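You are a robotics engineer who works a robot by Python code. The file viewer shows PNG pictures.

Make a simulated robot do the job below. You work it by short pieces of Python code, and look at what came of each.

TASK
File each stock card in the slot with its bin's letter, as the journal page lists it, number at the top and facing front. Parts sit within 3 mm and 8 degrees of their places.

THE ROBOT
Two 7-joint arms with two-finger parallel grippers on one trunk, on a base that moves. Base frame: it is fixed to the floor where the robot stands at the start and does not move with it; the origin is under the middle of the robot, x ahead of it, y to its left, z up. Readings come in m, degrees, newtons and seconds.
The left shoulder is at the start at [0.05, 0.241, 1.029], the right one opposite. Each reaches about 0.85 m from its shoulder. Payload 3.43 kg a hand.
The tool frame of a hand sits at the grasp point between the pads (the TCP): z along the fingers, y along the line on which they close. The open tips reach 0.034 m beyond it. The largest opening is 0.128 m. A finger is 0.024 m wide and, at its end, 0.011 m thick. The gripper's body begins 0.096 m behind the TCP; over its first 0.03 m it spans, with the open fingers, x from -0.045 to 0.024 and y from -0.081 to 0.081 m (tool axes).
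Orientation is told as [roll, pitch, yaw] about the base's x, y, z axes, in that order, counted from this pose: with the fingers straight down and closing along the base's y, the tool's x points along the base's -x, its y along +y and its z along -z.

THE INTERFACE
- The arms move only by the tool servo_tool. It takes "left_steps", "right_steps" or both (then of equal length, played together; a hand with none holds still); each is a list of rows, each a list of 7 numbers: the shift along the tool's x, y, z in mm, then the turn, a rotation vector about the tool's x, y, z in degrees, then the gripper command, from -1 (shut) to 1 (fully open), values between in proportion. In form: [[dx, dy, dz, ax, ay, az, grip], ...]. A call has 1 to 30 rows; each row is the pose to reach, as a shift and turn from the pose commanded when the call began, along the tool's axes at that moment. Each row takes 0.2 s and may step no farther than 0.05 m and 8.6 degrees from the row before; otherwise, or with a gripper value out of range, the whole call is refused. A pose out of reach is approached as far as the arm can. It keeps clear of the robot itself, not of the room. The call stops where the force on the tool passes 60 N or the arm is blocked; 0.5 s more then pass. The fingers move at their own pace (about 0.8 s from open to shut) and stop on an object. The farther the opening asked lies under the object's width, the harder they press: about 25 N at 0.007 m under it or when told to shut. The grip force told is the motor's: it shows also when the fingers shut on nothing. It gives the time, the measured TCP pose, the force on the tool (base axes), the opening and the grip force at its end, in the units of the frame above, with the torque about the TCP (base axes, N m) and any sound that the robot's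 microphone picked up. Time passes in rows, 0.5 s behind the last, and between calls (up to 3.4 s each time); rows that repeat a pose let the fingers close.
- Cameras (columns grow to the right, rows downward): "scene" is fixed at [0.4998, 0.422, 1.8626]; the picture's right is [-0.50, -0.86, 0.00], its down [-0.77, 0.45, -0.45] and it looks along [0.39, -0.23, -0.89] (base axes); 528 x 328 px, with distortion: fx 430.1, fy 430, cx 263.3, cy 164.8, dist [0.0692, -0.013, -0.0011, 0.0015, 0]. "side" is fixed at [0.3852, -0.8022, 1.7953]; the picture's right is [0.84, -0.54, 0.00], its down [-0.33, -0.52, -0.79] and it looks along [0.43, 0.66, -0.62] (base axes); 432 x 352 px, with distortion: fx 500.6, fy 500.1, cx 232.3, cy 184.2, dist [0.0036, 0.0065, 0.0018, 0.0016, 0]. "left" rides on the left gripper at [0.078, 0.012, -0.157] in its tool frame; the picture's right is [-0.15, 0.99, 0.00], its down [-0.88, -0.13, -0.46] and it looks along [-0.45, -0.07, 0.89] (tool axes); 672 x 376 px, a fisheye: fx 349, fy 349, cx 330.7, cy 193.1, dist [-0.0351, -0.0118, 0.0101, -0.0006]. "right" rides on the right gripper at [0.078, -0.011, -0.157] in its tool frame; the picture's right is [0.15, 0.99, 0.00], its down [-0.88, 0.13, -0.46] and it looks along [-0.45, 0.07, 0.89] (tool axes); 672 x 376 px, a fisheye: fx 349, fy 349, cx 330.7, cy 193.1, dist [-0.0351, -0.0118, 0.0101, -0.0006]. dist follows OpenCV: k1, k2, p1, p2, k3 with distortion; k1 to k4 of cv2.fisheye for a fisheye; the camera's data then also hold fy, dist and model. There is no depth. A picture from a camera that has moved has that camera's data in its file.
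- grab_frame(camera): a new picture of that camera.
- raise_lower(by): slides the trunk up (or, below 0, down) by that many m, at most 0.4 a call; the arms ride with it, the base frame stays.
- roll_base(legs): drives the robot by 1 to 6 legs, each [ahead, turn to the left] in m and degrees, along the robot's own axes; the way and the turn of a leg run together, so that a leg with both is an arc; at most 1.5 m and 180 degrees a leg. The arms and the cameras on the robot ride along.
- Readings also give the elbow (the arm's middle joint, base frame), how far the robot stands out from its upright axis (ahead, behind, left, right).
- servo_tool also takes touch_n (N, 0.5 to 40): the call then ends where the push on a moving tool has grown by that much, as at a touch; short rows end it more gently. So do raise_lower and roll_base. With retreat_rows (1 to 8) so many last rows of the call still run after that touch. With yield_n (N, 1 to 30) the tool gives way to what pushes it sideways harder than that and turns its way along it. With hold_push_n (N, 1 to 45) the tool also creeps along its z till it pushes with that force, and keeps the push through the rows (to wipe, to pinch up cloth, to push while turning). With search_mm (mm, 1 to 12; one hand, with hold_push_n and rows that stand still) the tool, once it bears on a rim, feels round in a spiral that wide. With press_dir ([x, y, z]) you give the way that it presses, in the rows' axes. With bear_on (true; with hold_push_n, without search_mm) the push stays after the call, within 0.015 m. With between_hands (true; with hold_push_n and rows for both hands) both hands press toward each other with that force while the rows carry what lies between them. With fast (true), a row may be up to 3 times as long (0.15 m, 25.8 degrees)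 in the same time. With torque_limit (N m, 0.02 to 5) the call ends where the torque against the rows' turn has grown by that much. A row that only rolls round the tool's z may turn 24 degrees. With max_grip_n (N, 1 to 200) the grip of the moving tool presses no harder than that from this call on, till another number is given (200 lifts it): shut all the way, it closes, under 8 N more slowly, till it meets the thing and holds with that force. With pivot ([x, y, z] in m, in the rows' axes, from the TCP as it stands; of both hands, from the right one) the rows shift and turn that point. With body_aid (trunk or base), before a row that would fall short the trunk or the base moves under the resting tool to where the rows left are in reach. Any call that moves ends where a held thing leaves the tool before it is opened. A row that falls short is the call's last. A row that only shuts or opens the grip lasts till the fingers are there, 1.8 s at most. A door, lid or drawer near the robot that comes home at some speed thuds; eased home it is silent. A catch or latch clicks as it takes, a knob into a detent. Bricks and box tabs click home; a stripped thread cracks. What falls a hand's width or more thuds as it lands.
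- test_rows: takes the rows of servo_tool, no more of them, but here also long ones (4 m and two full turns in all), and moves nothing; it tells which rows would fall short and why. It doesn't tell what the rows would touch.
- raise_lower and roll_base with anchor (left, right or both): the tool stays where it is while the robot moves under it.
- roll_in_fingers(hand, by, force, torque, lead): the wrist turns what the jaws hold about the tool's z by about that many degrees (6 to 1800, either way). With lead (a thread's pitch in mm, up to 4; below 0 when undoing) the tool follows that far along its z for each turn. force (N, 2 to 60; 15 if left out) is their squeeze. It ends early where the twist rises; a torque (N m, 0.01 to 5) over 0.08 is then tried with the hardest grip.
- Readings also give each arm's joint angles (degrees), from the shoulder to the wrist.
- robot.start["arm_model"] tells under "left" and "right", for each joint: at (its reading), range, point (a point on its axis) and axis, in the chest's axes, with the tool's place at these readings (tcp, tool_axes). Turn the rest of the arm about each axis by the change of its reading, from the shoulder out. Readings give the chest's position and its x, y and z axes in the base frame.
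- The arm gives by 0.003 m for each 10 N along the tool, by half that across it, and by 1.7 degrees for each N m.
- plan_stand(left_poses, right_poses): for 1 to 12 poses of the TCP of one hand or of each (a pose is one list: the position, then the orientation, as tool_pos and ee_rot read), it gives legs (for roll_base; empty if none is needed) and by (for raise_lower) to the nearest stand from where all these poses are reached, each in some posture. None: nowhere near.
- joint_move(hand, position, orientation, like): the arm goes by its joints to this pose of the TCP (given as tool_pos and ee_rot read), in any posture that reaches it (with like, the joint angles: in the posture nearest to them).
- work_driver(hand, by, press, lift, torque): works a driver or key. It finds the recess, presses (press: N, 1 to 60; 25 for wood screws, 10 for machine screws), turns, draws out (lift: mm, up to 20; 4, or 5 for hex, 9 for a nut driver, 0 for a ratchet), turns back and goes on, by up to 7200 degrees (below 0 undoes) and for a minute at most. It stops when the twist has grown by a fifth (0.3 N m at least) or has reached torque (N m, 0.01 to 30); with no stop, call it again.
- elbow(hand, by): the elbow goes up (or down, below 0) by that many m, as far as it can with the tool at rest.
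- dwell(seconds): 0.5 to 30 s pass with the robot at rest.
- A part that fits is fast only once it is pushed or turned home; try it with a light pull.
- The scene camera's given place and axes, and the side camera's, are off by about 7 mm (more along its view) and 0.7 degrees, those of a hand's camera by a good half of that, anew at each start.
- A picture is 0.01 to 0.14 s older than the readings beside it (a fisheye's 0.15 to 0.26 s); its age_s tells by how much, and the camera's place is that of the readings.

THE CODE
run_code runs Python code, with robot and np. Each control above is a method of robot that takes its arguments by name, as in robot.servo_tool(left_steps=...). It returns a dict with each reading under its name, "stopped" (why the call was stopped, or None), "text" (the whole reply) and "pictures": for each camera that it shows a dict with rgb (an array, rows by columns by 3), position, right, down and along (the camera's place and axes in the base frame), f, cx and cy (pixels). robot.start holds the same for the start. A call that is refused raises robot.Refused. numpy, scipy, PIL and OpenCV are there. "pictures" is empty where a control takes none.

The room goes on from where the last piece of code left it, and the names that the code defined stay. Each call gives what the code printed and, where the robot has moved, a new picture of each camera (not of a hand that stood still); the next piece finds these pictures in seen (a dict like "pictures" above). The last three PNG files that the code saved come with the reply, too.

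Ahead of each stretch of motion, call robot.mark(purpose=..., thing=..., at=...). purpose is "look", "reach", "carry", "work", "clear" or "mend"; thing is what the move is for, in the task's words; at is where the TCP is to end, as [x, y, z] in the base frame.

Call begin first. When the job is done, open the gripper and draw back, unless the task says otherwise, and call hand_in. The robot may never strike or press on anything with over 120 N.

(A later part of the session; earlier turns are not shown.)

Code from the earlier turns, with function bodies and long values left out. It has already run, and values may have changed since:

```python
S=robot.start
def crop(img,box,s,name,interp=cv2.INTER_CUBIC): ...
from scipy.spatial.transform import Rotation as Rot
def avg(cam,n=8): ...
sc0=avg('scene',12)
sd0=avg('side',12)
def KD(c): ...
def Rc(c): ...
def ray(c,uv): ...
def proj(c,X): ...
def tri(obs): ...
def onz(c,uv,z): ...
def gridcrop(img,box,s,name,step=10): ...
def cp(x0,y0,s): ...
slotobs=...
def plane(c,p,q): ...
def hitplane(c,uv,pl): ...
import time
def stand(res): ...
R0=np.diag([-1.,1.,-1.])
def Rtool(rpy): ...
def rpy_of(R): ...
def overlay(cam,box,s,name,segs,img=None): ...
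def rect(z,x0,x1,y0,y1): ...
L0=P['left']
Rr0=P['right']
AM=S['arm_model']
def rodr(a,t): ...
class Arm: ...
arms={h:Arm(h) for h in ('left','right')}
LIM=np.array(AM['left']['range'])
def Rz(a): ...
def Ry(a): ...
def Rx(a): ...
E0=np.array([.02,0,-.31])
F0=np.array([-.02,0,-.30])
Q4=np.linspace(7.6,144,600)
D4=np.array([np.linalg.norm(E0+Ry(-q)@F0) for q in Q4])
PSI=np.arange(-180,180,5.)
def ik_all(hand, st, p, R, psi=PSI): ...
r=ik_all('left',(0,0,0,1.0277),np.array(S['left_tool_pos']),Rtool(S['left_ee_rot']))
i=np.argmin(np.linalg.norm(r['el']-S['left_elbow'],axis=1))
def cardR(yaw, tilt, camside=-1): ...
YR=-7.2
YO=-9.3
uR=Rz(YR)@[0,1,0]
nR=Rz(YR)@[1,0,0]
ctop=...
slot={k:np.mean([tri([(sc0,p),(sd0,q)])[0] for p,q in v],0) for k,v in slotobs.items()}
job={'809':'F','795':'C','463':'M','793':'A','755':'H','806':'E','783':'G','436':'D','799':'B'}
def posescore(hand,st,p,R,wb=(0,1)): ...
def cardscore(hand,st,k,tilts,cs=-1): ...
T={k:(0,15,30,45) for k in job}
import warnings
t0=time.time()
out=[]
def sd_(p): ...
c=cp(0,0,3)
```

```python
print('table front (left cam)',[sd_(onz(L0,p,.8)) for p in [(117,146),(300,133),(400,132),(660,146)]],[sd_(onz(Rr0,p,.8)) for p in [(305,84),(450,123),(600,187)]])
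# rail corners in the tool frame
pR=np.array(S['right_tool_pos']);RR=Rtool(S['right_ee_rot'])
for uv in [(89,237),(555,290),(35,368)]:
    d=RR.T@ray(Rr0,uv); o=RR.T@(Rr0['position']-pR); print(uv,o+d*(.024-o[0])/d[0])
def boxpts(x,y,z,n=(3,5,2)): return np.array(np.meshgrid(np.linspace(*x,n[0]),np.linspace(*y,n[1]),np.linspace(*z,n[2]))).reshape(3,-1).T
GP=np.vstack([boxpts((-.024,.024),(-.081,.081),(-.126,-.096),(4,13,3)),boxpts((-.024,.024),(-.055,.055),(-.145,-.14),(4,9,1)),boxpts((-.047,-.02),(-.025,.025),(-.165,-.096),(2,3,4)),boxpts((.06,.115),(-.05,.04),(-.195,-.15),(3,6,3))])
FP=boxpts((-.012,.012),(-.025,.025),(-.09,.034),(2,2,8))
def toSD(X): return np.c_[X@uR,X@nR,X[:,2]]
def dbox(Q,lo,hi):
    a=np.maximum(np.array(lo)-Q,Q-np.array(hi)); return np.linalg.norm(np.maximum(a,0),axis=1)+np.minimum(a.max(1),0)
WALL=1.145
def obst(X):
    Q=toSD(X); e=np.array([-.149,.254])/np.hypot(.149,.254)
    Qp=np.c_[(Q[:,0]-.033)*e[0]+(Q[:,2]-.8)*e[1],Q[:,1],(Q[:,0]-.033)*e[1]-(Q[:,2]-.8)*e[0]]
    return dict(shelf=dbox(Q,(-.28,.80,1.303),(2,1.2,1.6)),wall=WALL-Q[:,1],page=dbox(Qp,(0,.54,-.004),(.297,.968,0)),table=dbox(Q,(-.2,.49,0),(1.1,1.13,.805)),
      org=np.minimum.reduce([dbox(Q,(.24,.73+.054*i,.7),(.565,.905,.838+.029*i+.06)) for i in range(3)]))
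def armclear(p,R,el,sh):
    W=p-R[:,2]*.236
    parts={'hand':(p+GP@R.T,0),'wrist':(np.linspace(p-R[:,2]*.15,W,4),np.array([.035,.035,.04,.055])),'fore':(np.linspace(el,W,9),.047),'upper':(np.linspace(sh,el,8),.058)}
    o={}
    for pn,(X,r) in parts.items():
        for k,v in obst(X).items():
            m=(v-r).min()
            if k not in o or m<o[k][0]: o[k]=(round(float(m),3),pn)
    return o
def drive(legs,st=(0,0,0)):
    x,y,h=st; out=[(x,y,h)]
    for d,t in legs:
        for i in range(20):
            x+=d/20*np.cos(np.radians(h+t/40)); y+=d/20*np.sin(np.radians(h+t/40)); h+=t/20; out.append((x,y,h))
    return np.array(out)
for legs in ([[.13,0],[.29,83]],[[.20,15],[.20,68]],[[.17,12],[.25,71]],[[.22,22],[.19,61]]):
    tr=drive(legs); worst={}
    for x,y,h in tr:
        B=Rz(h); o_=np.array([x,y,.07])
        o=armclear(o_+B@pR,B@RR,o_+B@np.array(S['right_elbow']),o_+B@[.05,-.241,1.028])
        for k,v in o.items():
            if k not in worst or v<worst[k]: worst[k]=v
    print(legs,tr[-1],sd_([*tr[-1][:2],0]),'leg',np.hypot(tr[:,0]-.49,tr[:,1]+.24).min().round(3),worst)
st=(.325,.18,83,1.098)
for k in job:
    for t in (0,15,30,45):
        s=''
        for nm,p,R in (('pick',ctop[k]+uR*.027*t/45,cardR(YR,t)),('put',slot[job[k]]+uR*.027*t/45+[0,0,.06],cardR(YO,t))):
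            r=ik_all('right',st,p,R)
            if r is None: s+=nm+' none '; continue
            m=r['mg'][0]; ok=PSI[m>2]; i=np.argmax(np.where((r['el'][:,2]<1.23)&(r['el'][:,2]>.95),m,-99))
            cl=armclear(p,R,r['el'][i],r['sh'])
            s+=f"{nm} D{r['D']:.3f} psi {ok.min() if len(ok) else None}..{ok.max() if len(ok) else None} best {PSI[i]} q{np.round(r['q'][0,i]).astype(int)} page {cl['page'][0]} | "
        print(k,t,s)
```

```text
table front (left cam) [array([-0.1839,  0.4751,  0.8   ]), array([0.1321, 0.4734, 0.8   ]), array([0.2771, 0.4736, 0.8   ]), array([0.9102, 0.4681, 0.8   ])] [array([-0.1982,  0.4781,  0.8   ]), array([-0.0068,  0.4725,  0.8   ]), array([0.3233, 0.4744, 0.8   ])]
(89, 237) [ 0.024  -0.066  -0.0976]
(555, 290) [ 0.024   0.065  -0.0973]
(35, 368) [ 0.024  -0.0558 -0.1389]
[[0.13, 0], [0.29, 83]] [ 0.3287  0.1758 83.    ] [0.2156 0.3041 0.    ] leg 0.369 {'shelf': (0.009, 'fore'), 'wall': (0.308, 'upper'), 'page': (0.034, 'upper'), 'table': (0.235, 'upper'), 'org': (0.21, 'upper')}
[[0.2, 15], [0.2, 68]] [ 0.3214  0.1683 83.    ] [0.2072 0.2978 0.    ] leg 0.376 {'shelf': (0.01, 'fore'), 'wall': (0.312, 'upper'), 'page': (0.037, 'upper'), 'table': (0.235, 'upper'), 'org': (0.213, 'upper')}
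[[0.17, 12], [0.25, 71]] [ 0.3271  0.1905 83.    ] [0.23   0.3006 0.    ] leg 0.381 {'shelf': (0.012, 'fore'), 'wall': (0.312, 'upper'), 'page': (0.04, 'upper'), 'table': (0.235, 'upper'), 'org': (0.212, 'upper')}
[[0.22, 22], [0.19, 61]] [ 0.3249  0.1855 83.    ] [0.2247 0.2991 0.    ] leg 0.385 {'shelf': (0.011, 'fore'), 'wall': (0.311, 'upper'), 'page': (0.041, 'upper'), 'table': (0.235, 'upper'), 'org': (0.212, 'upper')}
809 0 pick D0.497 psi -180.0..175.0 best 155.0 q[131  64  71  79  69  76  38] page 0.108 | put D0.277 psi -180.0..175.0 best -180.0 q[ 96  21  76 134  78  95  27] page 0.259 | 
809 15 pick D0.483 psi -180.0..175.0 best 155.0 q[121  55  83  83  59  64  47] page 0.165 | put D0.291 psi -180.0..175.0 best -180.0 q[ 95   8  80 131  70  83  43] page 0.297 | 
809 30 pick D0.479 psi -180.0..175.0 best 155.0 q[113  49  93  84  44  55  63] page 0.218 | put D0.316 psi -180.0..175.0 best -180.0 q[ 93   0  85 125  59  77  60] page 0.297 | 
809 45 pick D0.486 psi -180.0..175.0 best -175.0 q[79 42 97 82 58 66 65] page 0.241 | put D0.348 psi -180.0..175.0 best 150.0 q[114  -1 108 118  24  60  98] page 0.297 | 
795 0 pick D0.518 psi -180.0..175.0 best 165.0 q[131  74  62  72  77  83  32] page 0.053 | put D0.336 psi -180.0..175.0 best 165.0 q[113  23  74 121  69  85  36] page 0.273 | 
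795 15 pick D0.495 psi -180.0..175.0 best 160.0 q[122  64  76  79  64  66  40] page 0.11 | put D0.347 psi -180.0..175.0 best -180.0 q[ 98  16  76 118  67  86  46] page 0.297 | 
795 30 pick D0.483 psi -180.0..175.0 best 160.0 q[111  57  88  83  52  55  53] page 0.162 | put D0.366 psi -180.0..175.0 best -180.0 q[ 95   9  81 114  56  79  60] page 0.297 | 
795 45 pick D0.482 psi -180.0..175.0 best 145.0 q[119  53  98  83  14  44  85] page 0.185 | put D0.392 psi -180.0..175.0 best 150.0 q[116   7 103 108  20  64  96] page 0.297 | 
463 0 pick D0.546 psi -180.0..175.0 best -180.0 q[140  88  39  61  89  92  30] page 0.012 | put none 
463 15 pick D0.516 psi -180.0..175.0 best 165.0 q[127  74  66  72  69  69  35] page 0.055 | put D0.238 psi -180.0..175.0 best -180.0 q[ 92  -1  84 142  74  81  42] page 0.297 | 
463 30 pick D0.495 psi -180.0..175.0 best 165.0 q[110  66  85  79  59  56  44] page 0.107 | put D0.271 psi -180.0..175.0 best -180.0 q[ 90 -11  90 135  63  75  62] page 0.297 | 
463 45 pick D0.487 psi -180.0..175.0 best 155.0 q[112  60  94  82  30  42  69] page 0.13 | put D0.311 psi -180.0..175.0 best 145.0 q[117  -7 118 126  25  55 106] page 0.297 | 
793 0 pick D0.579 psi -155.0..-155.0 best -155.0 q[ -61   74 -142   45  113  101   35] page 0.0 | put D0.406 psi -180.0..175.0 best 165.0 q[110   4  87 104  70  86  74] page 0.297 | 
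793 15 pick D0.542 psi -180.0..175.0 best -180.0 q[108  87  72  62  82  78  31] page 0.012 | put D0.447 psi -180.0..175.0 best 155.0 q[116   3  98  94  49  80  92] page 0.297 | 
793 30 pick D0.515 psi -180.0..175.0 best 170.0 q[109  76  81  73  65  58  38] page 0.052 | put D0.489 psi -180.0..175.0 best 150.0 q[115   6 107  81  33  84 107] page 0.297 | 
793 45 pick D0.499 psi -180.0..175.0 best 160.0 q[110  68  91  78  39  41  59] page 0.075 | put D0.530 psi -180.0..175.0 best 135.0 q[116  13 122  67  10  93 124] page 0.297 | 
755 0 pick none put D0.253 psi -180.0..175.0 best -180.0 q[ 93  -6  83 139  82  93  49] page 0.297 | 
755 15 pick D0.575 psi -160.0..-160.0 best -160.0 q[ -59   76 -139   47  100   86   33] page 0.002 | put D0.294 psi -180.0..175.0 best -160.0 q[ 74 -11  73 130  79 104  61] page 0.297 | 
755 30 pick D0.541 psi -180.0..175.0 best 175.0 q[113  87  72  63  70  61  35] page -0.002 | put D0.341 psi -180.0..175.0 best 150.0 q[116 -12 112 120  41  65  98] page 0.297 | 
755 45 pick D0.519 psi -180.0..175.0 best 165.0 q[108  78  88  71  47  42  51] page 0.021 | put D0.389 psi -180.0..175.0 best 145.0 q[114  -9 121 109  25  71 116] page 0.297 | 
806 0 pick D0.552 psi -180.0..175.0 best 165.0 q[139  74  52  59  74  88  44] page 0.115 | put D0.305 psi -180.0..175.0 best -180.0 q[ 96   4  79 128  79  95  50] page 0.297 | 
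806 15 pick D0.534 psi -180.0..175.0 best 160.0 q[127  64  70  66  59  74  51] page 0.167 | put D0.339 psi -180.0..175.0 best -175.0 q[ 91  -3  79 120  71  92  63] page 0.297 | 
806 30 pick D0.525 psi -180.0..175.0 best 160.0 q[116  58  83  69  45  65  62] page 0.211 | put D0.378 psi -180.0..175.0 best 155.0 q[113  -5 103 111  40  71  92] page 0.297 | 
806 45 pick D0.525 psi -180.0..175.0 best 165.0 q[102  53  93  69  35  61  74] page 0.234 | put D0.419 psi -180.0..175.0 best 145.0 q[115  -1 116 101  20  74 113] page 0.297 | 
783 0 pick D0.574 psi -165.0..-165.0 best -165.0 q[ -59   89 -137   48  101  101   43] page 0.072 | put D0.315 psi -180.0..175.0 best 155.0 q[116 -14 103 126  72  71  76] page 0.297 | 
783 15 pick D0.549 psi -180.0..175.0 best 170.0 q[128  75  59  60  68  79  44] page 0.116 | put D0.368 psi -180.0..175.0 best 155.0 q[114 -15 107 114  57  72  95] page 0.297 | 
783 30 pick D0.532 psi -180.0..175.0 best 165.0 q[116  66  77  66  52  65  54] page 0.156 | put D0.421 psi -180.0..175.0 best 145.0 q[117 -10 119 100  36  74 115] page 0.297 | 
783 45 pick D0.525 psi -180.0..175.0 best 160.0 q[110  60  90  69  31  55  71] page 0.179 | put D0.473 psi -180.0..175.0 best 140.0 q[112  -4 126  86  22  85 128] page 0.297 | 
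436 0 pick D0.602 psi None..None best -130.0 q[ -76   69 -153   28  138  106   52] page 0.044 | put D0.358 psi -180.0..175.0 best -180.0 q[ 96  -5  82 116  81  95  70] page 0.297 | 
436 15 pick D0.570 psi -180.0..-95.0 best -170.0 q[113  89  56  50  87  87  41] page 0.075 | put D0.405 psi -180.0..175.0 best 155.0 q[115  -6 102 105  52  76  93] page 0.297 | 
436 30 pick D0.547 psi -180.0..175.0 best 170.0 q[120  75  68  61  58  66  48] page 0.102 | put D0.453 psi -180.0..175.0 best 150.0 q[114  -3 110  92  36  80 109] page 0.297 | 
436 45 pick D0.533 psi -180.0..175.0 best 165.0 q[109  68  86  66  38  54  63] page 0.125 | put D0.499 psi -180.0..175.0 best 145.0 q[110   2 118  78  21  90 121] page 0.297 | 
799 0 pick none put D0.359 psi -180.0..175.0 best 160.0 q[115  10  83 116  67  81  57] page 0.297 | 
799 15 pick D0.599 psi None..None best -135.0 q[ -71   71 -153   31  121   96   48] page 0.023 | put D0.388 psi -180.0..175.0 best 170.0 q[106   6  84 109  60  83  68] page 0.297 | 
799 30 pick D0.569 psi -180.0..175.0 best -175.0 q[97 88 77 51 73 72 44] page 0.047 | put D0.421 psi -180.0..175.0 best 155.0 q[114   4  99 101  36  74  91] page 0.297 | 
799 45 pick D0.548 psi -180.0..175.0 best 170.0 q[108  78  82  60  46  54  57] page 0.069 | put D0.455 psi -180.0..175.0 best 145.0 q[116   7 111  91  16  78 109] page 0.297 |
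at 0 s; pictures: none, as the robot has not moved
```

```python
def bar(hand,st,p,R):
    ps=np.arange(-90,270,10.)
    r=ik_all(hand,st,p,R,ps)
    if r is None: return ' '*len(ps)+' far  '
    s=''
    for i in range(len(ps)):
        m0,m2=r['mg'][0,i],r['mg'][2,i]
        ch='#' if m0>10 else '+' if m0>0 else 'o' if m2>0 else '.'
        if r['el'][i,2]>1.24 and ch!='.': ch='^'
        s+=ch
    return s+f" {r['D']:.3f}"
def table(hand,st,tilts,cs=-1):
    print(hand,st); print('       '+'-90      0        90       180      ')
    for k in job:
        for t in tilts[k] if isinstance(tilts,dict) else tilts:
            dd=-nR*.012
            print(k,f'{t:2d}',bar(hand,st,dd+ctop[k]+uR*.027*t/45,cardR(YR,t,cs)),'|',job[k],bar(hand,st,dd+slot[job[k]]+uR*.027*t/45+[0,0,.06],cardR(YO,t,cs)))
table('right',(.31,.18,83,1.098),(15,40))
table('right',(.325,.28,68,1.098),(15,40))
table('left',(.305,.14,-55,1.098),(15,40))
```

```text
right (0.31, 0.18, 83, 1.098)
       -90      0        90       180      
809 15 .......ooooooo^^^^^^^^^########++... 0.486 | F ............^......^^^^^^#####+..... 0.294
809 40 ..........oooooo^^^^^#############+. 0.486 | F ................^^^^^^^^#######++... 0.340
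795 15 ......ooooooooo^^^^^^^##########++.. 0.498 | C .........ooo^^.....^^^^^^#####+..... 0.350
795 40 .........ooooooo^^^^^#############++ 0.484 | C .............^^^^.^^^^^^#######++... 0.386
463 15 .....+ooooooooo^^^^^^^o+########++.. 0.518 | M .........o.........^^^^^^++++++..... 0.241
463 40 +.......oooooooo^^^^^+#############+ 0.491 | M ...........oo^^..^^^^^^^##+++##+.... 0.300
793 15 ...++oo.....oooooo^oo.....##+..ooo++ 0.544 | A .............^^^^^^^^^^^^####+...... 0.450
793 40 +++...+oooooooooo^^^oo+############# 0.505 | A .............o^^^^.^^^^#####++...... 0.520
755 15 ...+oooooooooooooo.......oooo+oooooo 0.576 | H .........ooo^^....^^^^^^^#++##+..... 0.297
755 40 ##+...o...oooooooooooooo#######+#### 0.527 | H ...........oo^^....^^^^^#++++++..... 0.376
806 15 ......ooooooooo^^^^^^^#########+++.. 0.537 | E .........o....^^..^^^^^^^#####+..... 0.342
806 40 .........ooooooo^^^^^#############++ 0.527 | E ...........o....^^^^^^^^######+..... 0.409
783 15 .....ooooooooooo^^^^^oo+########+++. 0.551 | G ........+oooo^....^^^^^^#+++++...... 0.371
783 40 +.......oooooooo^^^^^##############+ 0.529 | G ...........+oo......^^^####+++...... 0.459
436 15 ...+oooooooooooooooooo.....+#.ooooo+ 0.572 | D .........oo....^^^^^^^^^^####+...... 0.408
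436 40 +++...ooooooooooo^^^oo+############# 0.539 | D ...............^^...^^^#####++...... 0.487
799 15 ...ooooooooooooooo.......ooooooooooo 0.600 | B ............^^^^..^^^^^^^####++..... 0.391
799 40 ##+...oooooooooooooooooo############ 0.556 | B ..............^^^^^^^^^^######++.... 0.447
right (0.325, 0.28, 68, 1.098)
       -90      0        90       180      
809 15 .......ooooooo^^^^^^^^^########++... 0.485 | F ..........oo^^.....^^^^^^#####+..... 0.278
809 40 .........oooooo^^^^^^^############++ 0.476 | F .................^^^^^^^#+++++##+... 0.314
795 15 ......+oooooooo^^^^^^^##########++.. 0.501 | C .........ooo^^.....^^^^^^#####+..... 0.336
795 40 +.......ooooooo^^^^^^^#############+ 0.479 | C ............o^^^^^^^^^^^########+... 0.362
463 15 .....+oooooooooo^^^^^+##########+++. 0.526 | M                                      far  
463 40 ++.....+oooooooo^^^^^############### 0.491 | M ...........oo^^...^^^^^^+.....+++... 0.272
793 15 ...+++ooooooooooooooooo+##########++ 0.556 | A .............^^^..^^^^^^^####+...... 0.422
793 40 #++...+oooooooooo^^^+############### 0.510 | A ..............^^....^^^######++..... 0.488
755 15 ...+oooooooooooooooo......oo+ooooooo 0.591 | H .........ooo^.....^^^^^^^....++..... 0.269
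755 40 #++...+ooooooooooooooo############## 0.536 | H ...........oo^^......^^^.......+.... 0.343
806 15 ......ooooooooo^^^^^^^##########++.. 0.537 | E ..............^^..^^^^^^^++++#+..... 0.317
806 40 .........ooooooo^^^^^#############++ 0.520 | E ...........o........^^^^++++++++.... 0.378
783 15 .....+oooooooooo^^^^^+##########+++. 0.556 | G ........++ooo^......^^^^............ 0.338
783 40 ++.....ooooooooo^^^^^##############+ 0.527 | G ...........++o........^+............ 0.424
436 15 ...++oooooooooooooooooo+##########++ 0.581 | D .........+o....^...^^^^^^+++++...... 0.378
436 40 #++...+ooooooooooo^o+############### 0.541 | D .....................^^#+++++++..... 0.453
799 15                                      far   | B ...........o^^^^..^^^^^^^#####+..... 0.368
799 40 ##+...ooooooooooooooo+############## 0.562 | B ..............^^^..^^^^^#######+.... 0.418
left (0.305, 0.14, -55, 1.098)
       -90      0        90       180      
809 15 ...++######+ooo^^^..^^#######++..... 0.519 | F ......++oooo^^^....^^^^^^+++........ 0.313
809 40 .++########oooooo^^^+#####++........ 0.512 | F ....+##oooooo^^^^..^^^^............. 0.347
795 15 ..+++#######+ooo^...^+#######+++.... 0.535 | C ......++oooo^^^^..^^^^^^^##+........ 0.371
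795 40 ++#########+ooooo^^.+######+++.....+ 0.515 | C ....+##oooooo^^^^^^^^^^^+........... 0.396
463 15 .+++#########+oo.....+#########+++.. 0.557 | M ......++oooo^^^....^^^^^^........... 0.258
463 40 +###########+ooooo..++######+++...++ 0.525 | M ....+##oooooo^^^^..^....++.......... 0.303
793 15 .+###########+.......+###########+.. 0.585 | A .......ooooo^^^^^^^^^^^^^+.......... 0.452
793 40 #############+ooo....+########+...+# 0.543 | A ......oooooooo^^^^^^^^^+............ 0.515
755 15                                      far   | H ......+ooooo^......^^^....++........ 0.300
755 40 #############+.......+########+...+# 0.567 | H .....++......^^^^^^^...^++.......... 0.369
806 15 .++++#######+ooooo..+########++++... 0.571 | E ......+ooooo^^^....^^^^^............ 0.349
806 40 ++##########oooooooo+######+++.....+ 0.556 | E .....++oooooo^^^^^^^^^.............. 0.407
783 15 .++##########+oo.....+#########+++.. 0.589 | G ......+.............^...++++........ 0.365
783 40 +###########+oooooo.+#######+++...++ 0.562 | G ......+....ooo^^^^^^^...++.......... 0.447
436 15                                      far   | D ......+ooooo^^^^...^^^^............. 0.407
436 40 #############+oooo...+########+...+# 0.574 | D ......+ooooooo^^^^^^^^.............. 0.479
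799 15                                      far   | B ......+ooooo^^^^...^^^^^^+++........ 0.401
799 40 #############+.......+########+...+# 0.594 | B .....++oooooo^^^^^^^^^^^+........... 0.449
at 0 s; pictures: none, as the robot has not moved
```

```python
def rel(st,p,R,chest_now=1.0277):
    B=Rz(st[2]); return B.T@(p-[st[0],st[1],0])+[0,0,chest_now-st[3]],B.T@R
def mkrow(p0,R0_,p,R,g):
    return [*map(float,R0_.T@(p-p0)*1000),*map(float,Rot.from_matrix(R0_.T@R).as_rotvec(degrees=True)),float(g)]
def dry(hand,st,seq):
    p0=np.array(S[hand+'_tool_pos']);R0_=Rtool(S[hand+'_ee_rot'])
    rows=[mkrow(p0,R0_,*rel(st,p,R),1) for p,R in seq]
    r=robot.test_rows(**{hand+'_steps':rows}); return r
def pk(k,t,up=0,cs=-1): return (ctop[k]-nR*.012+uR*.027*t/45+[0,0,up],cardR(YR,t,cs))
def pt(k,t,up=0,cs=-1): return (slot[job[k]]-nR*.012+uR*.027*t/45+[0,0,.06+up],cardR(YO,t,cs))
st=(.31,.18,83,1.098)
r=dry('right',st,[pt('806',20,.1),pk('806',20,.05),pk('806',20),pk('806',20,.07),pt('806',20,.08),pt('806',20),pt('806',20,.06),pk('799',40,.05),pk('799',40),pk('799',40,.07),pt('799',40,.05),pt('799',40)])
print(r.keys()); print(r['text'])
```

```text
dict_keys(['stopped', 'text', 'right hand would fall short', 'pictures'])
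right hand would fall short: row 1, 2, 3, 4, 5, 6, 7, 8, 9, 10, 11, 12 (row 1: joint 1, 3, 6 at its end (1 is at the shoulder); short by 0.173 m and 9.0 degrees; another posture of the arm reaches the last pose; with body_aid the robot looks for a place from which the rows are in reach)
at 0 s; pictures: scene, side
```

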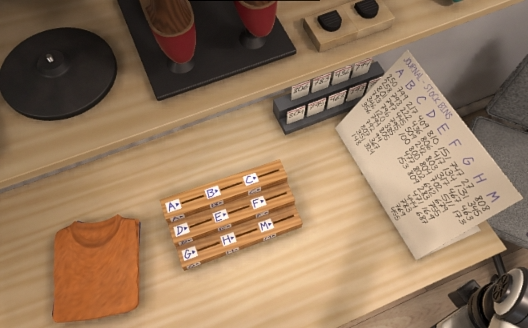

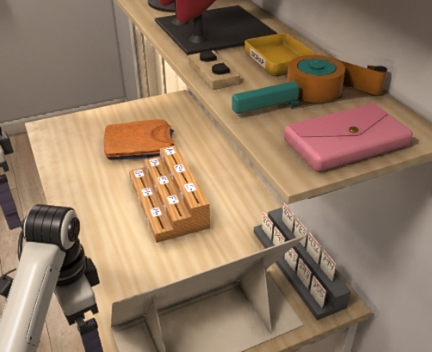

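```python
def posescore2(hand,st,p,R,ps,br=(0,)):
    r=ik_all(hand,st,p,R,ps)
    if r is None: return -50
    el=r['el']; ok=(el[:,2]>0.97)&((el[:,2]<1.23)|(el@nR<.70))
    m=np.where(ok[None],r['mg'][list(br)],-40).max()
    return min(m,(0.611-r['D'])*1000,40)
def cardscore2(hand,st,k,tilts,ps,br,cs=-1):
    best=(-99,None)
    for t in tilts:
        s=min(posescore2(hand,st,*pk(k,t,0,cs),ps,br),posescore2(hand,st,*pt(k,t,0,cs),ps,br),posescore2(hand,st,*pt(k,t,.05,cs),ps,br))
        if s>best[0]: best=(round(s),t)
    return best
T={k:(-15,0,15,30,45,60) for k in job}; T['755']=(45,55,65);T['793']=(25,35,45,60);T['463']=(15,30,45,60);T['799']=(15,30,45,60)
out=[]
for hand,hs,ps,br,nm in (('left',(-37,-52,-67,-82,-97,-112),np.arange(-120,50,10.),(0,),'Lnat'),('right',(23,38,53,68,83,98),np.arange(-120,70,10.),(0,),'Rnat'),('right',(53,68,83,98),np.arange(110,230,10.),(0,),'Rin')):
  for h in hs:
    for y in np.arange(0.05,0.55,0.05):
      x=(0.285+.1253*y)/.992
      if np.hypot(x-.49,y+.24)<.36: continue
      for z in (1.03,1.1,1.16,1.22):
        st=(x,y,h,z); sc=[]
        for k in ('799','755','793','436','783','463'):
            sc.append(cardscore2(hand,st,k,T[k],ps,br))
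            if sc[-1][0]<-10: break
        out.append((min(s[0] for s in sc),nm,np.round(st,3),sc))
out.sort(key=lambda o:-o[0])
for nm in ('Lnat','Rnat','Rin'):
    for o in [o for o in out if o[1]==nm][:8]: print(o)
```

```text
(7, 'Lnat', array([  0.319,   0.25 , -67.   ,   1.22 ]), [(8, 60), (15, 65), (7, 60), (7, 45), (9, 45), (21, 60)])
(6, 'Lnat', array([  0.338,   0.4  , -97.   ,   1.22 ]), [(6, 60), (8, 45), (6, 45), (8, 60), (8, 30), (9, 60)])
(5, 'Lnat', array([  0.3 ,   0.1 , -52.  ,   1.22]), [(10, 45), (10, 65), (5, 25), (5, 30), (6, 15), (18, 60)])
(5, 'Lnat', array([  0.332,   0.35 , -82.   ,   1.22 ]), [(5, 60), (14, 55), (7, 45), (9, 60), (10, 45), (15, 60)])
(4, 'Lnat', array([  0.306,   0.15 , -52.   ,   1.16 ]), [(11, 60), (12, 55), (4, 35), (4, 30), (5, 30), (15, 60)])
(4, 'Lnat', array([  0.313,   0.2  , -67.   ,   1.22 ]), [(10, 60), (12, 55), (4, 45), (5, 45), (6, 30), (16, 45)])
(4, 'Lnat', array([  0.325,   0.3  , -67.   ,   1.16 ]), [(4, 60), (10, 55), (7, 60), (7, 60), (9, 60), (7, 60)])
(4, 'Lnat', array([  0.325,   0.3  , -82.   ,   1.22 ]), [(12, 60), (13, 65), (4, 60), (5, 45), (7, 30), (16, 60)])
(0, 'Rnat', array([ 0.325,  0.3  , 23.   ,  1.16 ]), [(0, 45), (1, 55), (1, 25), (6, 30), (3, 30), (0, 30)])
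(-1, 'Rnat', array([ 0.319,  0.25 , 38.   ,  1.1  ]), [(2, 30), (-1, 55), (5, 25), (7, 30), (8, -15), (5, 30)])
(-1, 'Rnat', array([ 0.325,  0.3  , 38.   ,  1.1  ]), [(1, 15), (0, 45), (4, 25), (-1, 30), (7, 0), (3, 30)])
(-2, 'Rnat', array([ 0.332,  0.35 , 23.   ,  1.1  ]), [(0, 45), (1, 55), (8, 25), (1, 30), (4, 30), (-2, 30)])
(-2, 'Rnat', array([ 0.319,  0.25 , 38.   ,  1.16 ]), [(-2, 15), (-2, 45), (3, 25), (2, 30), (8, -15), (6, 15)])
(-2, 'Rnat', array([ 0.319,  0.25 , 38.   ,  1.22 ]), [(-2, 15), (-1, 45), (1, 25), (-1, 30), (8, -15), (8, 30)])
(-2, 'Rnat', array([ 0.325,  0.3  , 38.   ,  1.03 ]), [(1, 30), (-2, 55), (2, 25), (4, 30), (6, 0), (0, 30)])
(-2, 'Rnat', array([ 0.325,  0.3  , 38.   ,  1.16 ]), [(-2, 15), (-1, 45), (0, 25), (-2, 45), (7, 0), (5, 30)])
(19, 'Rin', array([ 0.3,  0.1, 83. ,  1.1]), [(30, 30), (19, 55), (22, 25), (23, 15), (19, 30), (19, 30)])
(19, 'Rin', array([ 0.3 ,  0.1 , 98.  ,  1.22]), [(23, 45), (23, 65), (28, 35), (19, 30), (31, 30), (28, 45)])
(18, 'Rin', array([ 0.3 ,  0.1 , 83.  ,  1.16]), [(31, 15), (18, 55), (28, 25), (26, 30), (19, 30), (19, 30)])
(18, 'Rin', array([ 0.3 ,  0.1 , 83.  ,  1.22]), [(31, 15), (20, 55), (30, 25), (26, 30), (19, 30), (18, 30)])
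(18, 'Rin', array([ 0.306,  0.15 , 83.   ,  1.16 ]), [(31, 30), (18, 65), (31, 25), (24, 30), (20, 45), (18, 45)])
(18, 'Rin', array([ 0.306,  0.15 , 83.   ,  1.22 ]), [(31, 45), (18, 55), (31, 25), (24, 45), (20, 45), (18, 45)])
(18, 'Rin', array([ 0.313,  0.2  , 83.   ,  1.03 ]), [(27, 45), (18, 45), (26, 25), (24, 30), (18, 45), (20, 60)])
(17, 'Rin', array([ 0.306,  0.15 , 83.   ,  1.03 ]), [(28, 30), (17, 45), (20, 25), (22, 30), (18, 30), (18, 45)])
at 0 s; pictures: none, as the robot has not moved
```

```python
def show(r): print(r['text'][:420])
for z in (1.03,1.10):
  st=(.305,.15,83,z)
  for nm,seq in {
   'a':[pk('806',20,.05),pk('806',20),pk('806',20,.07),pt('806',20,.08),pt('806',20)],
   'b':[pk('806',0,.05),pk('806',40),pk('806',40,.07),pt('806',40,.08),pt('806',40)],
   'c':[pk('806',-20,.05),pk('806',20),pk('806',20,.07),pt('806',20,.08),pt('806',20)],
   }.items():
    print(z,nm); show(dry('right',st,seq))
for st in [(0.319,0.25,-67,1.22),(.338,.4,-97,1.22)]:
    seq=[]
    for k,t in (('806',45),('783',45),('436',45),('799',60),('793',55),('755',55)): seq+=[pk(k,t,.05),pk(k,t),pt(k,t,.05),pt(k,t)]
    for cs in (-1,):
        try: show(dry('left',st,seq[:8]))
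        except Exception as e: print(e)
```

```text
1.03 a
right hand would fall short: row 1, 2, 3, 4, 5 (row 1: joint 1, 6 at its end (1 is at the shoulder); short by 0.545 m and 15.0 degrees; another posture of the arm reaches the last pose; with body_aid the robot looks for a place from which the rows are in reach)
1.03 b
right hand would fall short: row 1, 2, 3, 4, 5 (row 1: joint 1, 6 at its end (1 is at the shoulder); short by 0.554 m and 0.0 degrees; another posture of the arm reaches the last pose; with body_aid the robot looks for a place from which the rows are in reach)
1.03 c
right hand would fall short: row 1, 2, 3, 4, 5 (row 1: joint 1, 6 at its end (1 is at the shoulder); short by 0.562 m and 15.0 degrees; another posture of the arm reaches the last pose; with body_aid the robot looks for a place from which the rows are in reach)
1.1 a
right hand would fall short: row 1, 2, 3, 4, 5 (row 1: joint 1, 6 at its end (1 is at the shoulder); short by 0.545 m and 14.0 degrees; another posture of the arm reaches the last pose; with body_aid the robot looks for a place from which the rows are in reach)
1.1 b
right hand would fall short: row 1, 2, 3, 4, 5 (row 1: joint 1, 6 at its end (1 is at the shoulder); short by 0.556 m and 0.0 degrees; another posture of the arm reaches the last pose; with body_aid the robot looks for a place from which the rows are in reach)
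1.1 c
right hand would fall short: row 1, 2, 3, 4, 5 (row 1: joint 1, 6 at its end (1 is at the shoulder); short by 0.565 m and 15.0 degrees; another posture of the arm reaches the last pose; with body_aid the robot looks for a place from which the rows are in reach)
every row is in reach
left hand would fall short: row 7, 8 (row 7: joint 2, 3 at its end (1 is at the shoulder); short by 0.049 m and 0.0 degrees; another posture of the arm reaches the last pose; with body_aid the robot looks for a place from which the rows are in reach)
at 0 s; pictures: scene, side
```

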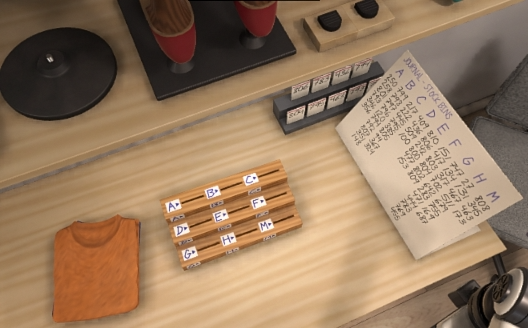

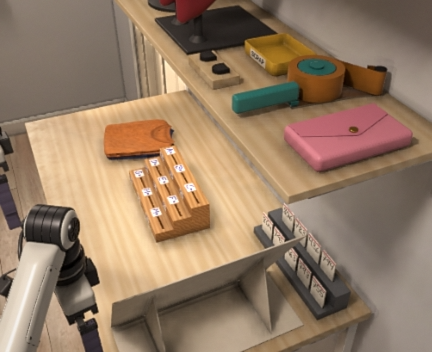

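```python
import re
def ok(hand,st,seq):
    try: r=dry(hand,st,seq)
    except robot.Refused as e: return 'ref'
    t=r['text']
    if 'every row' in t: return 'ok'
    m=re.search(r'row (\d+): (.*?) ?(\(1 is at the shoulder\))?; short by ([\d.]+) m and ([\d.]+)',t)
    return f"r{m.group(1)}:{m.group(2).replace('joint ','j').replace(' at its end','').replace(', ','')[:8]}:{m.group(4)}" if m else t[:60]
t0=time.time()
for st in [(0.319,0.25,-67,1.22),(0.315,0.22,-60,1.22),(0.31,0.19,-55,1.22),(0.325,0.30,-72,1.22)]:
    print(st)
    for k,ts in (('806',(15,30,45)),('783',(15,30,45)),('436',(30,45,55)),('799',(40,50,60)),('463',(30,45,55)),('793',(35,45,55)),('755',(45,55,65))):
        print('  ',k,[(t,ok('left',st,[pt('809',30,.1),pk(k,t,.06),pk(k,t),pk(k,t,.06),pt(k,t,.07),pt(k,t),pt(k,t,.06),pk('795',40,.06)])) for t in ts],round(time.time()-t0))
```

```text
(0.319, 0.25, -67, 1.22)
   806 [(15, 'ok'), (30, 'r5:j2:0.008'), (45, 'ok')] 2
   783 [(15, 'r5:j2:0.069'), (30, 'ok'), (45, 'ok')] 3
   436 [(30, 'ok'), (45, 'ok'), (55, 'ok')] 5
   799 [(40, 'r3:the arm :0.007'), (50, 'ok'), (60, 'ok')] 6
   463 [(30, 'ok'), (45, 'ok'), (55, 'ok')] 7
   793 [(35, 'ok'), (45, 'ok'), (55, 'ok')] 8
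   755 [(45, 'ok'), (55, 'ok'), (65, 'ok')] 10
(0.315, 0.22, -60, 1.22)
   806 [(15, 'ok'), (30, 'ok'), (45, 'ok')] 11
   783 [(15, 'r5:j2:0.02'), (30, 'ok'), (45, 'ok')] 12
   436 [(30, 'ok'), (45, 'ok'), (55, 'ok')] 14
   799 [(40, 'r3:the arm :0.061'), (50, 'r3:the arm :0.009'), (60, 'ok')] 16
   463 [(30, 'ok'), (45, 'ok'), (55, 'ok')] 17
   793 [(35, 'ok'), (45, 'ok'), (55, 'ok')] 18
   755 [(45, 'ok'), (55, 'ok'), (65, 'ok')] 19
(0.31, 0.19, -55, 1.22)
   806 [(15, 'ok'), (30, 'ok'), (45, 'ok')] 20
   783 [(15, 'ok'), (30, 'ok'), (45, 'ok')] 21
   436 [(30, 'ok'), (45, 'ok'), (55, 'ok')] 22
   799 [(40, 'r2:the arm :0.01'), (50, 'r3:the arm :0.031'), (60, 'r3:the arm :0.021')] 24
   463 [(30, 'ok'), (45, 'ok'), (55, 'ok')] 25
   793 [(35, 'ok'), (45, 'ok'), (55, 'ok')] 26
   755 [(45, 'ok'), (55, 'ok'), (65, 'ok')] 27
(0.325, 0.3, -72, 1.22)
   806 [(15, 'ok'), (30, 'r5:j2:0.02'), (45, 'ok')] 29
   783 [(15, 'r5:j2:0.082'), (30, 'ok'), (45, 'ok')] 30
   436 [(30, 'ok'), (45, 'ok'), (55, 'ok')] 31
   799 [(40, 'r2:the arm :0.003'), (50, 'ok'), (60, 'ok')] 33
   463 [(30, 'ok'), (45, 'ok'), (55, 'ok')] 34
   793 [(35, 'r6:j26:0.071'), (45, 'ok'), (55, 'ok')] 36
   755 [(45, 'ok'), (55, 'ok'), (65, 'ok')] 37
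at 0 s; pictures: scene, side
```

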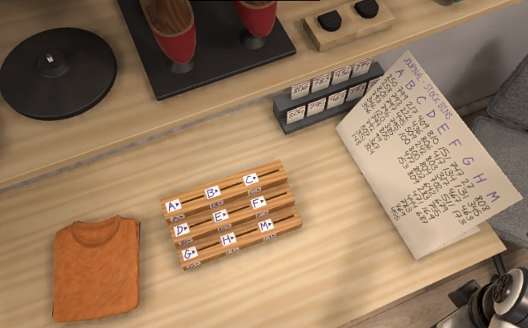

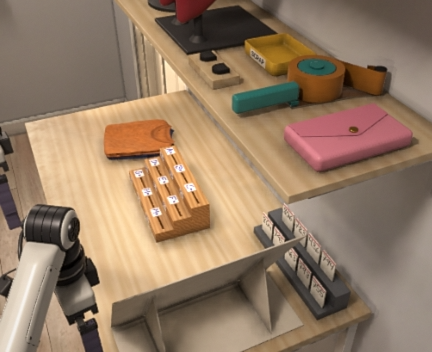

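```python
st=(0.325,0.25,-66,1.215)
for k,ts in (('809',(25,35,45)),('806',(25,35,45)),('783',(25,35,45)),('436',(35,45)),('799',(45,55)),('463',(35,45)),('793',(35,45)),('755',(45,55))):
    print('  ',k,[(t,ok('left',st,[pt('809',30,.1,1),pk(k,t,.06,1),pk(k,t,0,1),pk(k,t,.06,1),pt(k,t,.07,1),pt(k,t,0,1),pt(k,t,.06,1),pk('795',40,.06,1)])) for t in ts])
ps=np.arange(-90,40,15.)
for k in ('806','783','799','463','755'):
  for nm,f in (('pick',pk),('put',pt)):
    p,R=f(k,48); r=ik_all('left',st,p,R,ps)
    print(k,nm,round(r['D'],3))
    for i in range(len(ps)):
        if r['mg'][0,i]>0 and i%2==0: print('     ',ps[i],np.round(r['q'][0,i]).astype(int),sd_(r['el'][i]),{a:b for a,b in armclear(p,R,r['el'][i],r['sh']).items() if b[0]<.05 and a!='wall'})
```

```text
809 [(25, 'r1:j167:0.101'), (35, 'r1:j167:0.101'), (45, 'r1:j167:0.101')]
   806 [(25, 'r1:j167:0.101'), (35, 'r1:j167:0.101'), (45, 'r1:j167:0.101')]
   783 [(25, 'r1:j167:0.101'), (35, 'r1:j167:0.101'), (45, 'r1:j167:0.101')]
   436 [(35, 'r1:j167:0.101'), (45, 'r1:j167:0.101')]
   799 [(45, 'r1:j167:0.101'), (55, 'r1:j167:0.101')]
   463 [(35, 'r1:j167:0.101'), (45, 'r1:j167:0.101')]
   793 [(35, 'r1:j167:0.101'), (45, 'r1:j167:0.101')]
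   755 [(45, 'r1:j167:0.101'), (55, 'r1:j167:0.101')]
806 pick 0.55
      -90.0 [  33   35   42   59 -132   96  -74] [0.3438 0.7601 1.0157] {'org': (0.028, 'fore')}
      -60.0 [  23   47   22   59 -106   83  -67] [0.4094 0.7721 1.033 ] {'org': (0.041, 'fore')}
      -30.0 [ 18  61  -1  59 -80  68 -66] [0.4564 0.7898 1.0801] {}
      0.0 [ 31  75 -39  59 -51  54 -73] [0.4722 0.8084 1.1446] {}
      30.0 [  94   77 -127   59  -14   46  -90] [0.4526 0.823  1.209 ] {'shelf': (0.036, 'upper')}
806 put 0.385
      -30.0 [-52  20  75 109 -76  92 -77] [0.6239 0.5136 1.0349] {'org': (0.007, 'hand')}
783 pick 0.561
      -90.0 [  39   33   34   54 -134   89  -71] [0.3142 0.7639 1.0269] {'org': (0.036, 'fore')}
      -60.0 [  32   45   11   54 -108   78  -64] [0.3724 0.7818 1.0427] {'org': (0.045, 'upper')}
      -30.0 [ 34  58 -17  54 -81  64 -63] [0.4132 0.8026 1.0858] {}
      0.0 [ 52  69 -61  54 -51  51 -70] [0.4256 0.8209 1.1446] {}
      30.0 [  90   68 -123   54  -14   44  -85] [0.4063 0.8317 1.2035] {'shelf': (0.041, 'upper')}
783 put 0.429
      -30.0 [-53  11  84  98 -78 105 -94] [0.616  0.4693 1.0318] {'org': (0.02, 'hand')}
799 pick 0.602
      -90.0 [  59   29   16   27 -135   72  -72] [0.2475 0.7817 1.0944] {}
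      -60.0 [  59   36  -13   27 -107   66  -68] [0.2702 0.7942 1.1012] {}
      -30.0 [ 63  42 -45  27 -78  59 -68] [0.2854 0.8063 1.1196] {}
      0.0 [ 71  45 -80  27 -47  52 -72] [0.2891 0.8147 1.1448] {}
      30.0 [  81   44 -116   27  -13   49  -79] [0.2803 0.817  1.17  ] {}
799 put 0.417
      -30.0 [-52  31  77 102 -73  92 -74] [0.632  0.5708 1.0535] {'org': (0.028, 'hand')}
463 pick 0.54
      -90.0 [  32   25   34   64 -135   86  -68] [0.3053 0.7257 0.9887] {'org': (0.004, 'fore')}
      -60.0 [  25   39   12   64 -111   72  -60] [0.3715 0.7539 1.0068] {'org': (0.015, 'fore')}
      -30.0 [ 26  54 -15  64 -87  57 -57] [0.4161 0.7866 1.0564] {'org': (0.043, 'fore')}
      0.0 [ 44  67 -57  64 -57  42 -63] [0.4271 0.815  1.1241] {}
      30.0 [  84   67 -120   64  -14   32  -85] [0.4015 0.8316 1.1918] {}
463 put 0.306
      -60.0 [ -26    1   72  128 -100  108  -70] [0.4954 0.4751 0.9345] {'org': (0.009, 'hand')}
      -30.0 [-51  11  61 128 -87  80 -68] [0.6048 0.4734 1.0168] {'org': (0.009, 'hand')}
755 pick 0.589
      -90.0 [  50   23   18   38 -137   69  -67] [0.239  0.7487 1.0467] {'page': (0.025, 'hand')}
      -60.0 [  49   32  -10   38 -111   61  -61] [0.2725 0.7721 1.0571] {'page': (0.025, 'hand')}
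      -30.0 [ 54  41 -42  38 -83  51 -60] [0.2937 0.7949 1.0856] {'page': (0.025, 'hand')}
      0.0 [ 66  46 -78  38 -51  42 -65] [0.2969 0.8111 1.1244] {'page': (0.025, 'hand')}
      30.0 [  79   44 -116   38  -13   37  -78] [0.2812 0.8162 1.1632] {'page': (0.025, 'hand')}
755 put 0.36
      -30.0 [-51   8  75 115 -80  94 -82] [0.6037 0.4562 1.0205] {'org': (0.005, 'hand')}
at 0 s; pictures: scene, side
```

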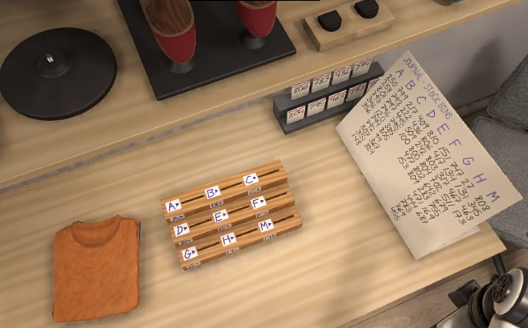

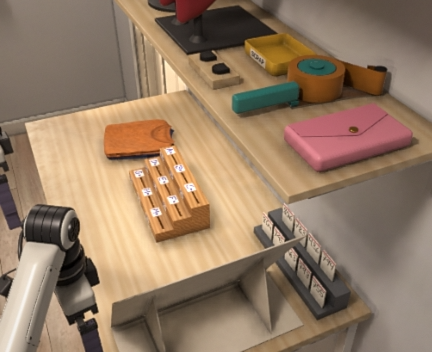

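```python
from scipy.spatial.transform import Slerp
def W_(s,d,z): return s*uR+d*nR+np.array([0,0,z])
def gcmd(gap): return gap/0.064-1
def curve(p0,R0_,g0,wps,vmax=.04,wmax=7.5,ease=2.5,blend=.03):
    # wps: list of (p,R,g[,blend]); corners are rounded; returns poses at 0.2 s
    Ps=[np.array(p0)]+[np.array(w[0],float) for w in wps]; Rs=[R0_]+[w[1] for w in wps]; Gs=[g0]+[w[2] for w in wps]
    bl=[0]+[w[3] if len(w)>3 else blend for w in wps]; n=len(Ps)
    sl=Slerp(np.arange(n),Rot.from_matrix(np.array(Rs)))
    def at(t): 
        i=min(int(t),n-2); f=t-i; return Ps[i]*(1-f)+Ps[i+1]*f
    L=[max(np.linalg.norm(Ps[i+1]-Ps[i]),1e-6) for i in range(n-1)]
    ts=np.linspace(0,n-1,200*(n-1)+1); X=np.array([at(t) for t in ts])
    for i in range(1,n-1):
        fa=min(.5,bl[i]/L[i-1]); fb=min(.5,bl[i]/L[i])
        if bl[i]<=0: continue
        m=(ts>=i-fa)&(ts<=i+fb); u=np.where(ts[m]<i,.5*(ts[m]-i+fa)/fa,.5+.5*(ts[m]-i)/fb)[:,None]
        X[m]=(1-u)**2*at(i-fa)+2*u*(1-u)*Ps[i]+u**2*at(i+fb)
    RR_=sl(ts); dth=np.degrees((RR_[:-1].inv()*RR_[1:]).magnitude()); dp=np.linalg.norm(np.diff(X,axis=0),axis=1)
    c=np.r_[0,np.cumsum(np.maximum(np.maximum(dp/vmax,dth/wmax),1e-9))]; tot=c[-1]
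    N=max(1,int(np.ceil(tot+min(ease,2*tot**.5)-.2)))
    k=np.arange(N)+.5; v=np.minimum(1,np.minimum(k,N-k)/ease) if ease>0 else np.ones(N)
    cs=np.cumsum(v)/v.sum()*tot; tt=np.clip(np.interp(cs,c,ts),0,n-1); tt[-1]=n-1
    return [(np.array([np.interp(t,ts,X[:,j]) for j in range(3)]),sl([t])[0].as_matrix(),float(np.interp(t,np.arange(n),Gs))) for t in tt]
def checkdrive(legs,pL,RL,dz):
    tr=drive(legs); worst={}
    r=ik_all('left',(0,0,0,1.028+dz),pL,RL,np.arange(-90,30,10.)); els=r['el'][r['mg'][0]>0]
    for x,y,h in tr:
        B=Rz(h); o_=np.array([x,y,0]); up=np.array([0,0,dz])
        L_=[('R',armclear(o_+up+B@pR,B@RR,o_+up+B@np.array(S['right_elbow']),o_+up+B@[.05,-.241,1.028]))]+[('L',armclear(o_+B@pL,B@RL,o_+B@e,o_+B@r['sh'])) for e in els[[0,len(els)//2,-1]]]
        for nm,o in L_:
            for k,v in o.items():
                if (nm,k) not in worst or v<worst[nm,k][:2]: worst[nm,k]=(*v,round(h))
    print(legs,tr[-1],sd_([*tr[-1][:2],0]),'leg',np.hypot(tr[:,0]-.49,tr[:,1]+.24).min().round(3),'maxd',(tr[:,:2]@nR[:2]).max().round(3)); print('   ',{k:v for k,v in worst.items() if v[0]<.12}); print(els[[0,-1]])
st=(0.325,0.25,-66,1.215)
pL,RL=rel(st,W_(.04,.66,1.05),cardR(YR,30),1.215); print(pL,rpy_of(RL))
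for legs in ([[.12,75],[.175,0],[.27,-141]],[[.10,70],[.21,0],[.255,-136]],[[.08,68],[.225,0],[.25,-134]]):
    checkdrive(legs,pL,RL,.187)
```

```text
[0.4039 0.1867 1.05  ] [  0.   30.  148.8]
[[0.12, 75], [0.175, 0], [0.27, -141]] [  0.3402   0.2532 -66.    ] [0.2939 0.3058 0.    ] leg 0.5 maxd 0.306
    {('R', 'shelf'): (0.063, 'wrist', 5), ('L', 'shelf'): (-0.082, 'upper', -66), ('L', 'org'): (0.033, 'upper', -66)}
[[0.2162 0.4239 1.0266]
 [0.1669 0.5049 1.3302]]
[[0.1, 70], [0.21, 0], [0.255, -136]] [  0.348    0.2582 -66.    ] [0.2997 0.3129 0.    ] leg 0.504 maxd 0.313
    {('R', 'shelf'): (0.054, 'wrist', 9), ('L', 'shelf'): (-0.085, 'upper', -66), ('L', 'org'): (0.029, 'upper', -66)}
[[0.2162 0.4239 1.0266]
 [0.1669 0.5049 1.3302]]
[[0.08, 68], [0.225, 0], [0.25, -134]] [  0.3437   0.2542 -66.    ] [0.2953 0.3091 0.    ] leg 0.511 maxd 0.309
    {('R', 'shelf'): (0.057, 'wrist', 8), ('L', 'shelf'): (-0.085, 'upper', -66), ('L', 'org'): (0.031, 'upper', -66)}
[[0.2162 0.4239 1.0266]
 [0.1669 0.5049 1.3302]]
at 0 s; pictures: none, as the robot has not moved
```

```python
class H_: pass
L=H_(); L.g=1.; L.log=[]; views=[]
def upd(r):
    L.r=r; L.p=np.array(r['left_tool_pos']); L.R=Rtool(r['left_ee_rot'])
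def resync(r):
    upd(r); L.cp=L.p.copy(); L.cR=L.R.copy()
def brief(r):
    print('t',r['t'],'stop',r['stopped'],'| sdz',sd_(r['left_tool_pos']),'rot',r['left_ee_rot'],'F',r['left_wrist_force'],'gap',r['left_finger_gap'],r['left_gripper_force'],'| q',r['left_joint angles'],'elbow',sd_(r['left_elbow']),'chest z',r.get('chest position',[0,0,0])[2])
    ex=[l for l in r['text'].split('\n') if not re.match(r'(t:|left_|right_|trunk|robot x|stands|chest|at \d)',l)]
    if ex: print('   ',ex)
def play(poses,check=True,**kw):
    for i in range(0,len(poses),30):
        rows=[mkrow(L.cp,L.cR,*q) for q in poses[i:i+30]]
        if check:
            t=robot.test_rows(left_steps=rows)['text']
            if 'every row' not in t: print('NOT RUN:',t); return None
        r=robot.servo_tool(left_steps=rows,**kw); upd(r)
        L.g=rows[-1][6]
        if r['stopped']: L.cp=L.p.copy(); L.cR=L.R.copy(); brief(r); return r
        L.cp,L.cR=poses[min(i+29,len(poses)-1)][:2]; L.log.append((L.cp.copy(),L.cR.copy(),L.p.copy(),L.R.copy()))
    brief(r); return r
def go(wps,purpose=None,thing=None,vmax=.04,wmax=7.5,ease=2.5,blend=.03,**kw):
    if purpose: robot.mark(purpose=purpose,thing=thing,at=[float(v) for v in wps[-1][0]])
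    return play(curve(L.cp,L.cR,L.g,wps,vmax,wmax,ease,blend),**kw)
robot.mark(purpose='reach',thing='stock cards',at=[0.4221,0.1252,1.312])
r=robot.raise_lower(by=0.187); resync(r); brief(r); print(r['text'])
GOPEN=gcmd(.016)
r=go([(pL,RL,GOPEN)],'reach','stock cards',wmax=8.2,ease=2)
print(r['text'])
```

```text
t 2.9 stop None | sdz [0.1777 0.4039 1.3097] rot [-0.1, 0.1, 0.2] F [0.0, -0.5, -0.1] gap 0.128 0.0 | q [131.3, 23.3, -89.5, 74.0, -55.8, 115.1, -121.2] elbow [0.3739 0.2243 1.4078] chest z 1.2148
t: 2.9
left_tool_pos: [0.423, 0.1257, 1.3097]
left_ee_rot: [-0.1, 0.1, 0.2]
left_wrist_force: [0.0, -0.5, -0.1]
left_wrist_torque: [0.03, 0.03, -0.02]
left_finger_gap: 0.128
left_gripper_force: 0.0
left_joint angles: [131.3, 23.3, -89.5, 74.0, -55.8, 115.1, -121.2]
left_elbow: [0.2694, 0.3428, 1.4078]
right_tool_pos: [0.4564, -0.2254, 1.2496]
right_ee_rot: [0.0, 0.0, -0.2]
right_wrist_force: [-0.3, 0.3, -0.1]
right_wrist_torque: [0.01, 0.02, 0.02]
right_finger_gap: 0.128
right_gripper_force: 0.0
right_joint angles: [121.9, 38.3, -87.2, 81.7, -66.7, 115.2, -130.7]
right_elbow: [0.2651, -0.4188, 1.3502]
trunk travel left (down, up): [-0.387, 0.014]
robot x, y, heading: [0.0035, 0.0026, -0.2]
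stands out: [0.503, 0.28, 0.408, 0.482]
chest position: [-0.0003, 0.0007, 1.2148]
chest axes: [[1.0, 0.0, -0.0001], [0.0, 1.0, 0.0], [0.0001, 0.0, 1.0]]
t 7.9 stop None | sdz [0.2378 0.3773 1.0504] rot [0.0, 30.1, 148.4] F [-0.6, -0.7, 0.6] gap 0.0202 0.2 | q [130.6, 64.8, -124.9, 138.0, -97.4, 56.4, 43.2] elbow [0.5332 0.1034 1.2999] chest z 1.2151
    ["left joints allow a turn about the tool's z of: [210.0, -130.0]"]
t: 7.9
left_tool_pos: [0.4041, 0.1886, 1.0504]
left_ee_rot: [0.0, 30.1, 148.4]
left_wrist_force: [-0.6, -0.7, 0.6]
left_wrist_torque: [-0.02, 0.02, -0.01]
left_finger_gap: 0.0202
left_gripper_force: 0.2
left_joint angles: [130.6, 64.8, -124.9, 138.0, -97.4, 56.4, 43.2]
left_elbow: [0.1694, 0.516, 1.2999]
right_tool_pos: [0.4562, -0.2252, 1.25]
right_ee_rot: [0.0, 0.0, -0.1]
right_wrist_force: [-1.0, 0.0, 0.8]
right_wrist_torque: [0.02, -0.01, 0.01]
right_finger_gap: 0.128
right_gripper_force: 0.0
right_joint angles: [122.0, 38.3, -87.2, 81.7, -66.7, 115.2, -130.6]
right_elbow: [0.2645, -0.4174, 1.3506]
left joints allow a turn about the tool's z of: [210.0, -130.0]
trunk travel left (down, up): [-0.387, 0.014]
robot x, y, heading: [0.0035, 0.0026, -0.2]
stands out: [0.503, 0.28, 0.58, 0.482]
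chest position: [-0.0004, 0.0007, 1.2151]
chest axes: [[1.0, 0.0, 0.0], [0.0, 1.0, 0.0], [0.0, 0.0, 1.0]]
at 8 s; pictures: scene, right, left, side
```

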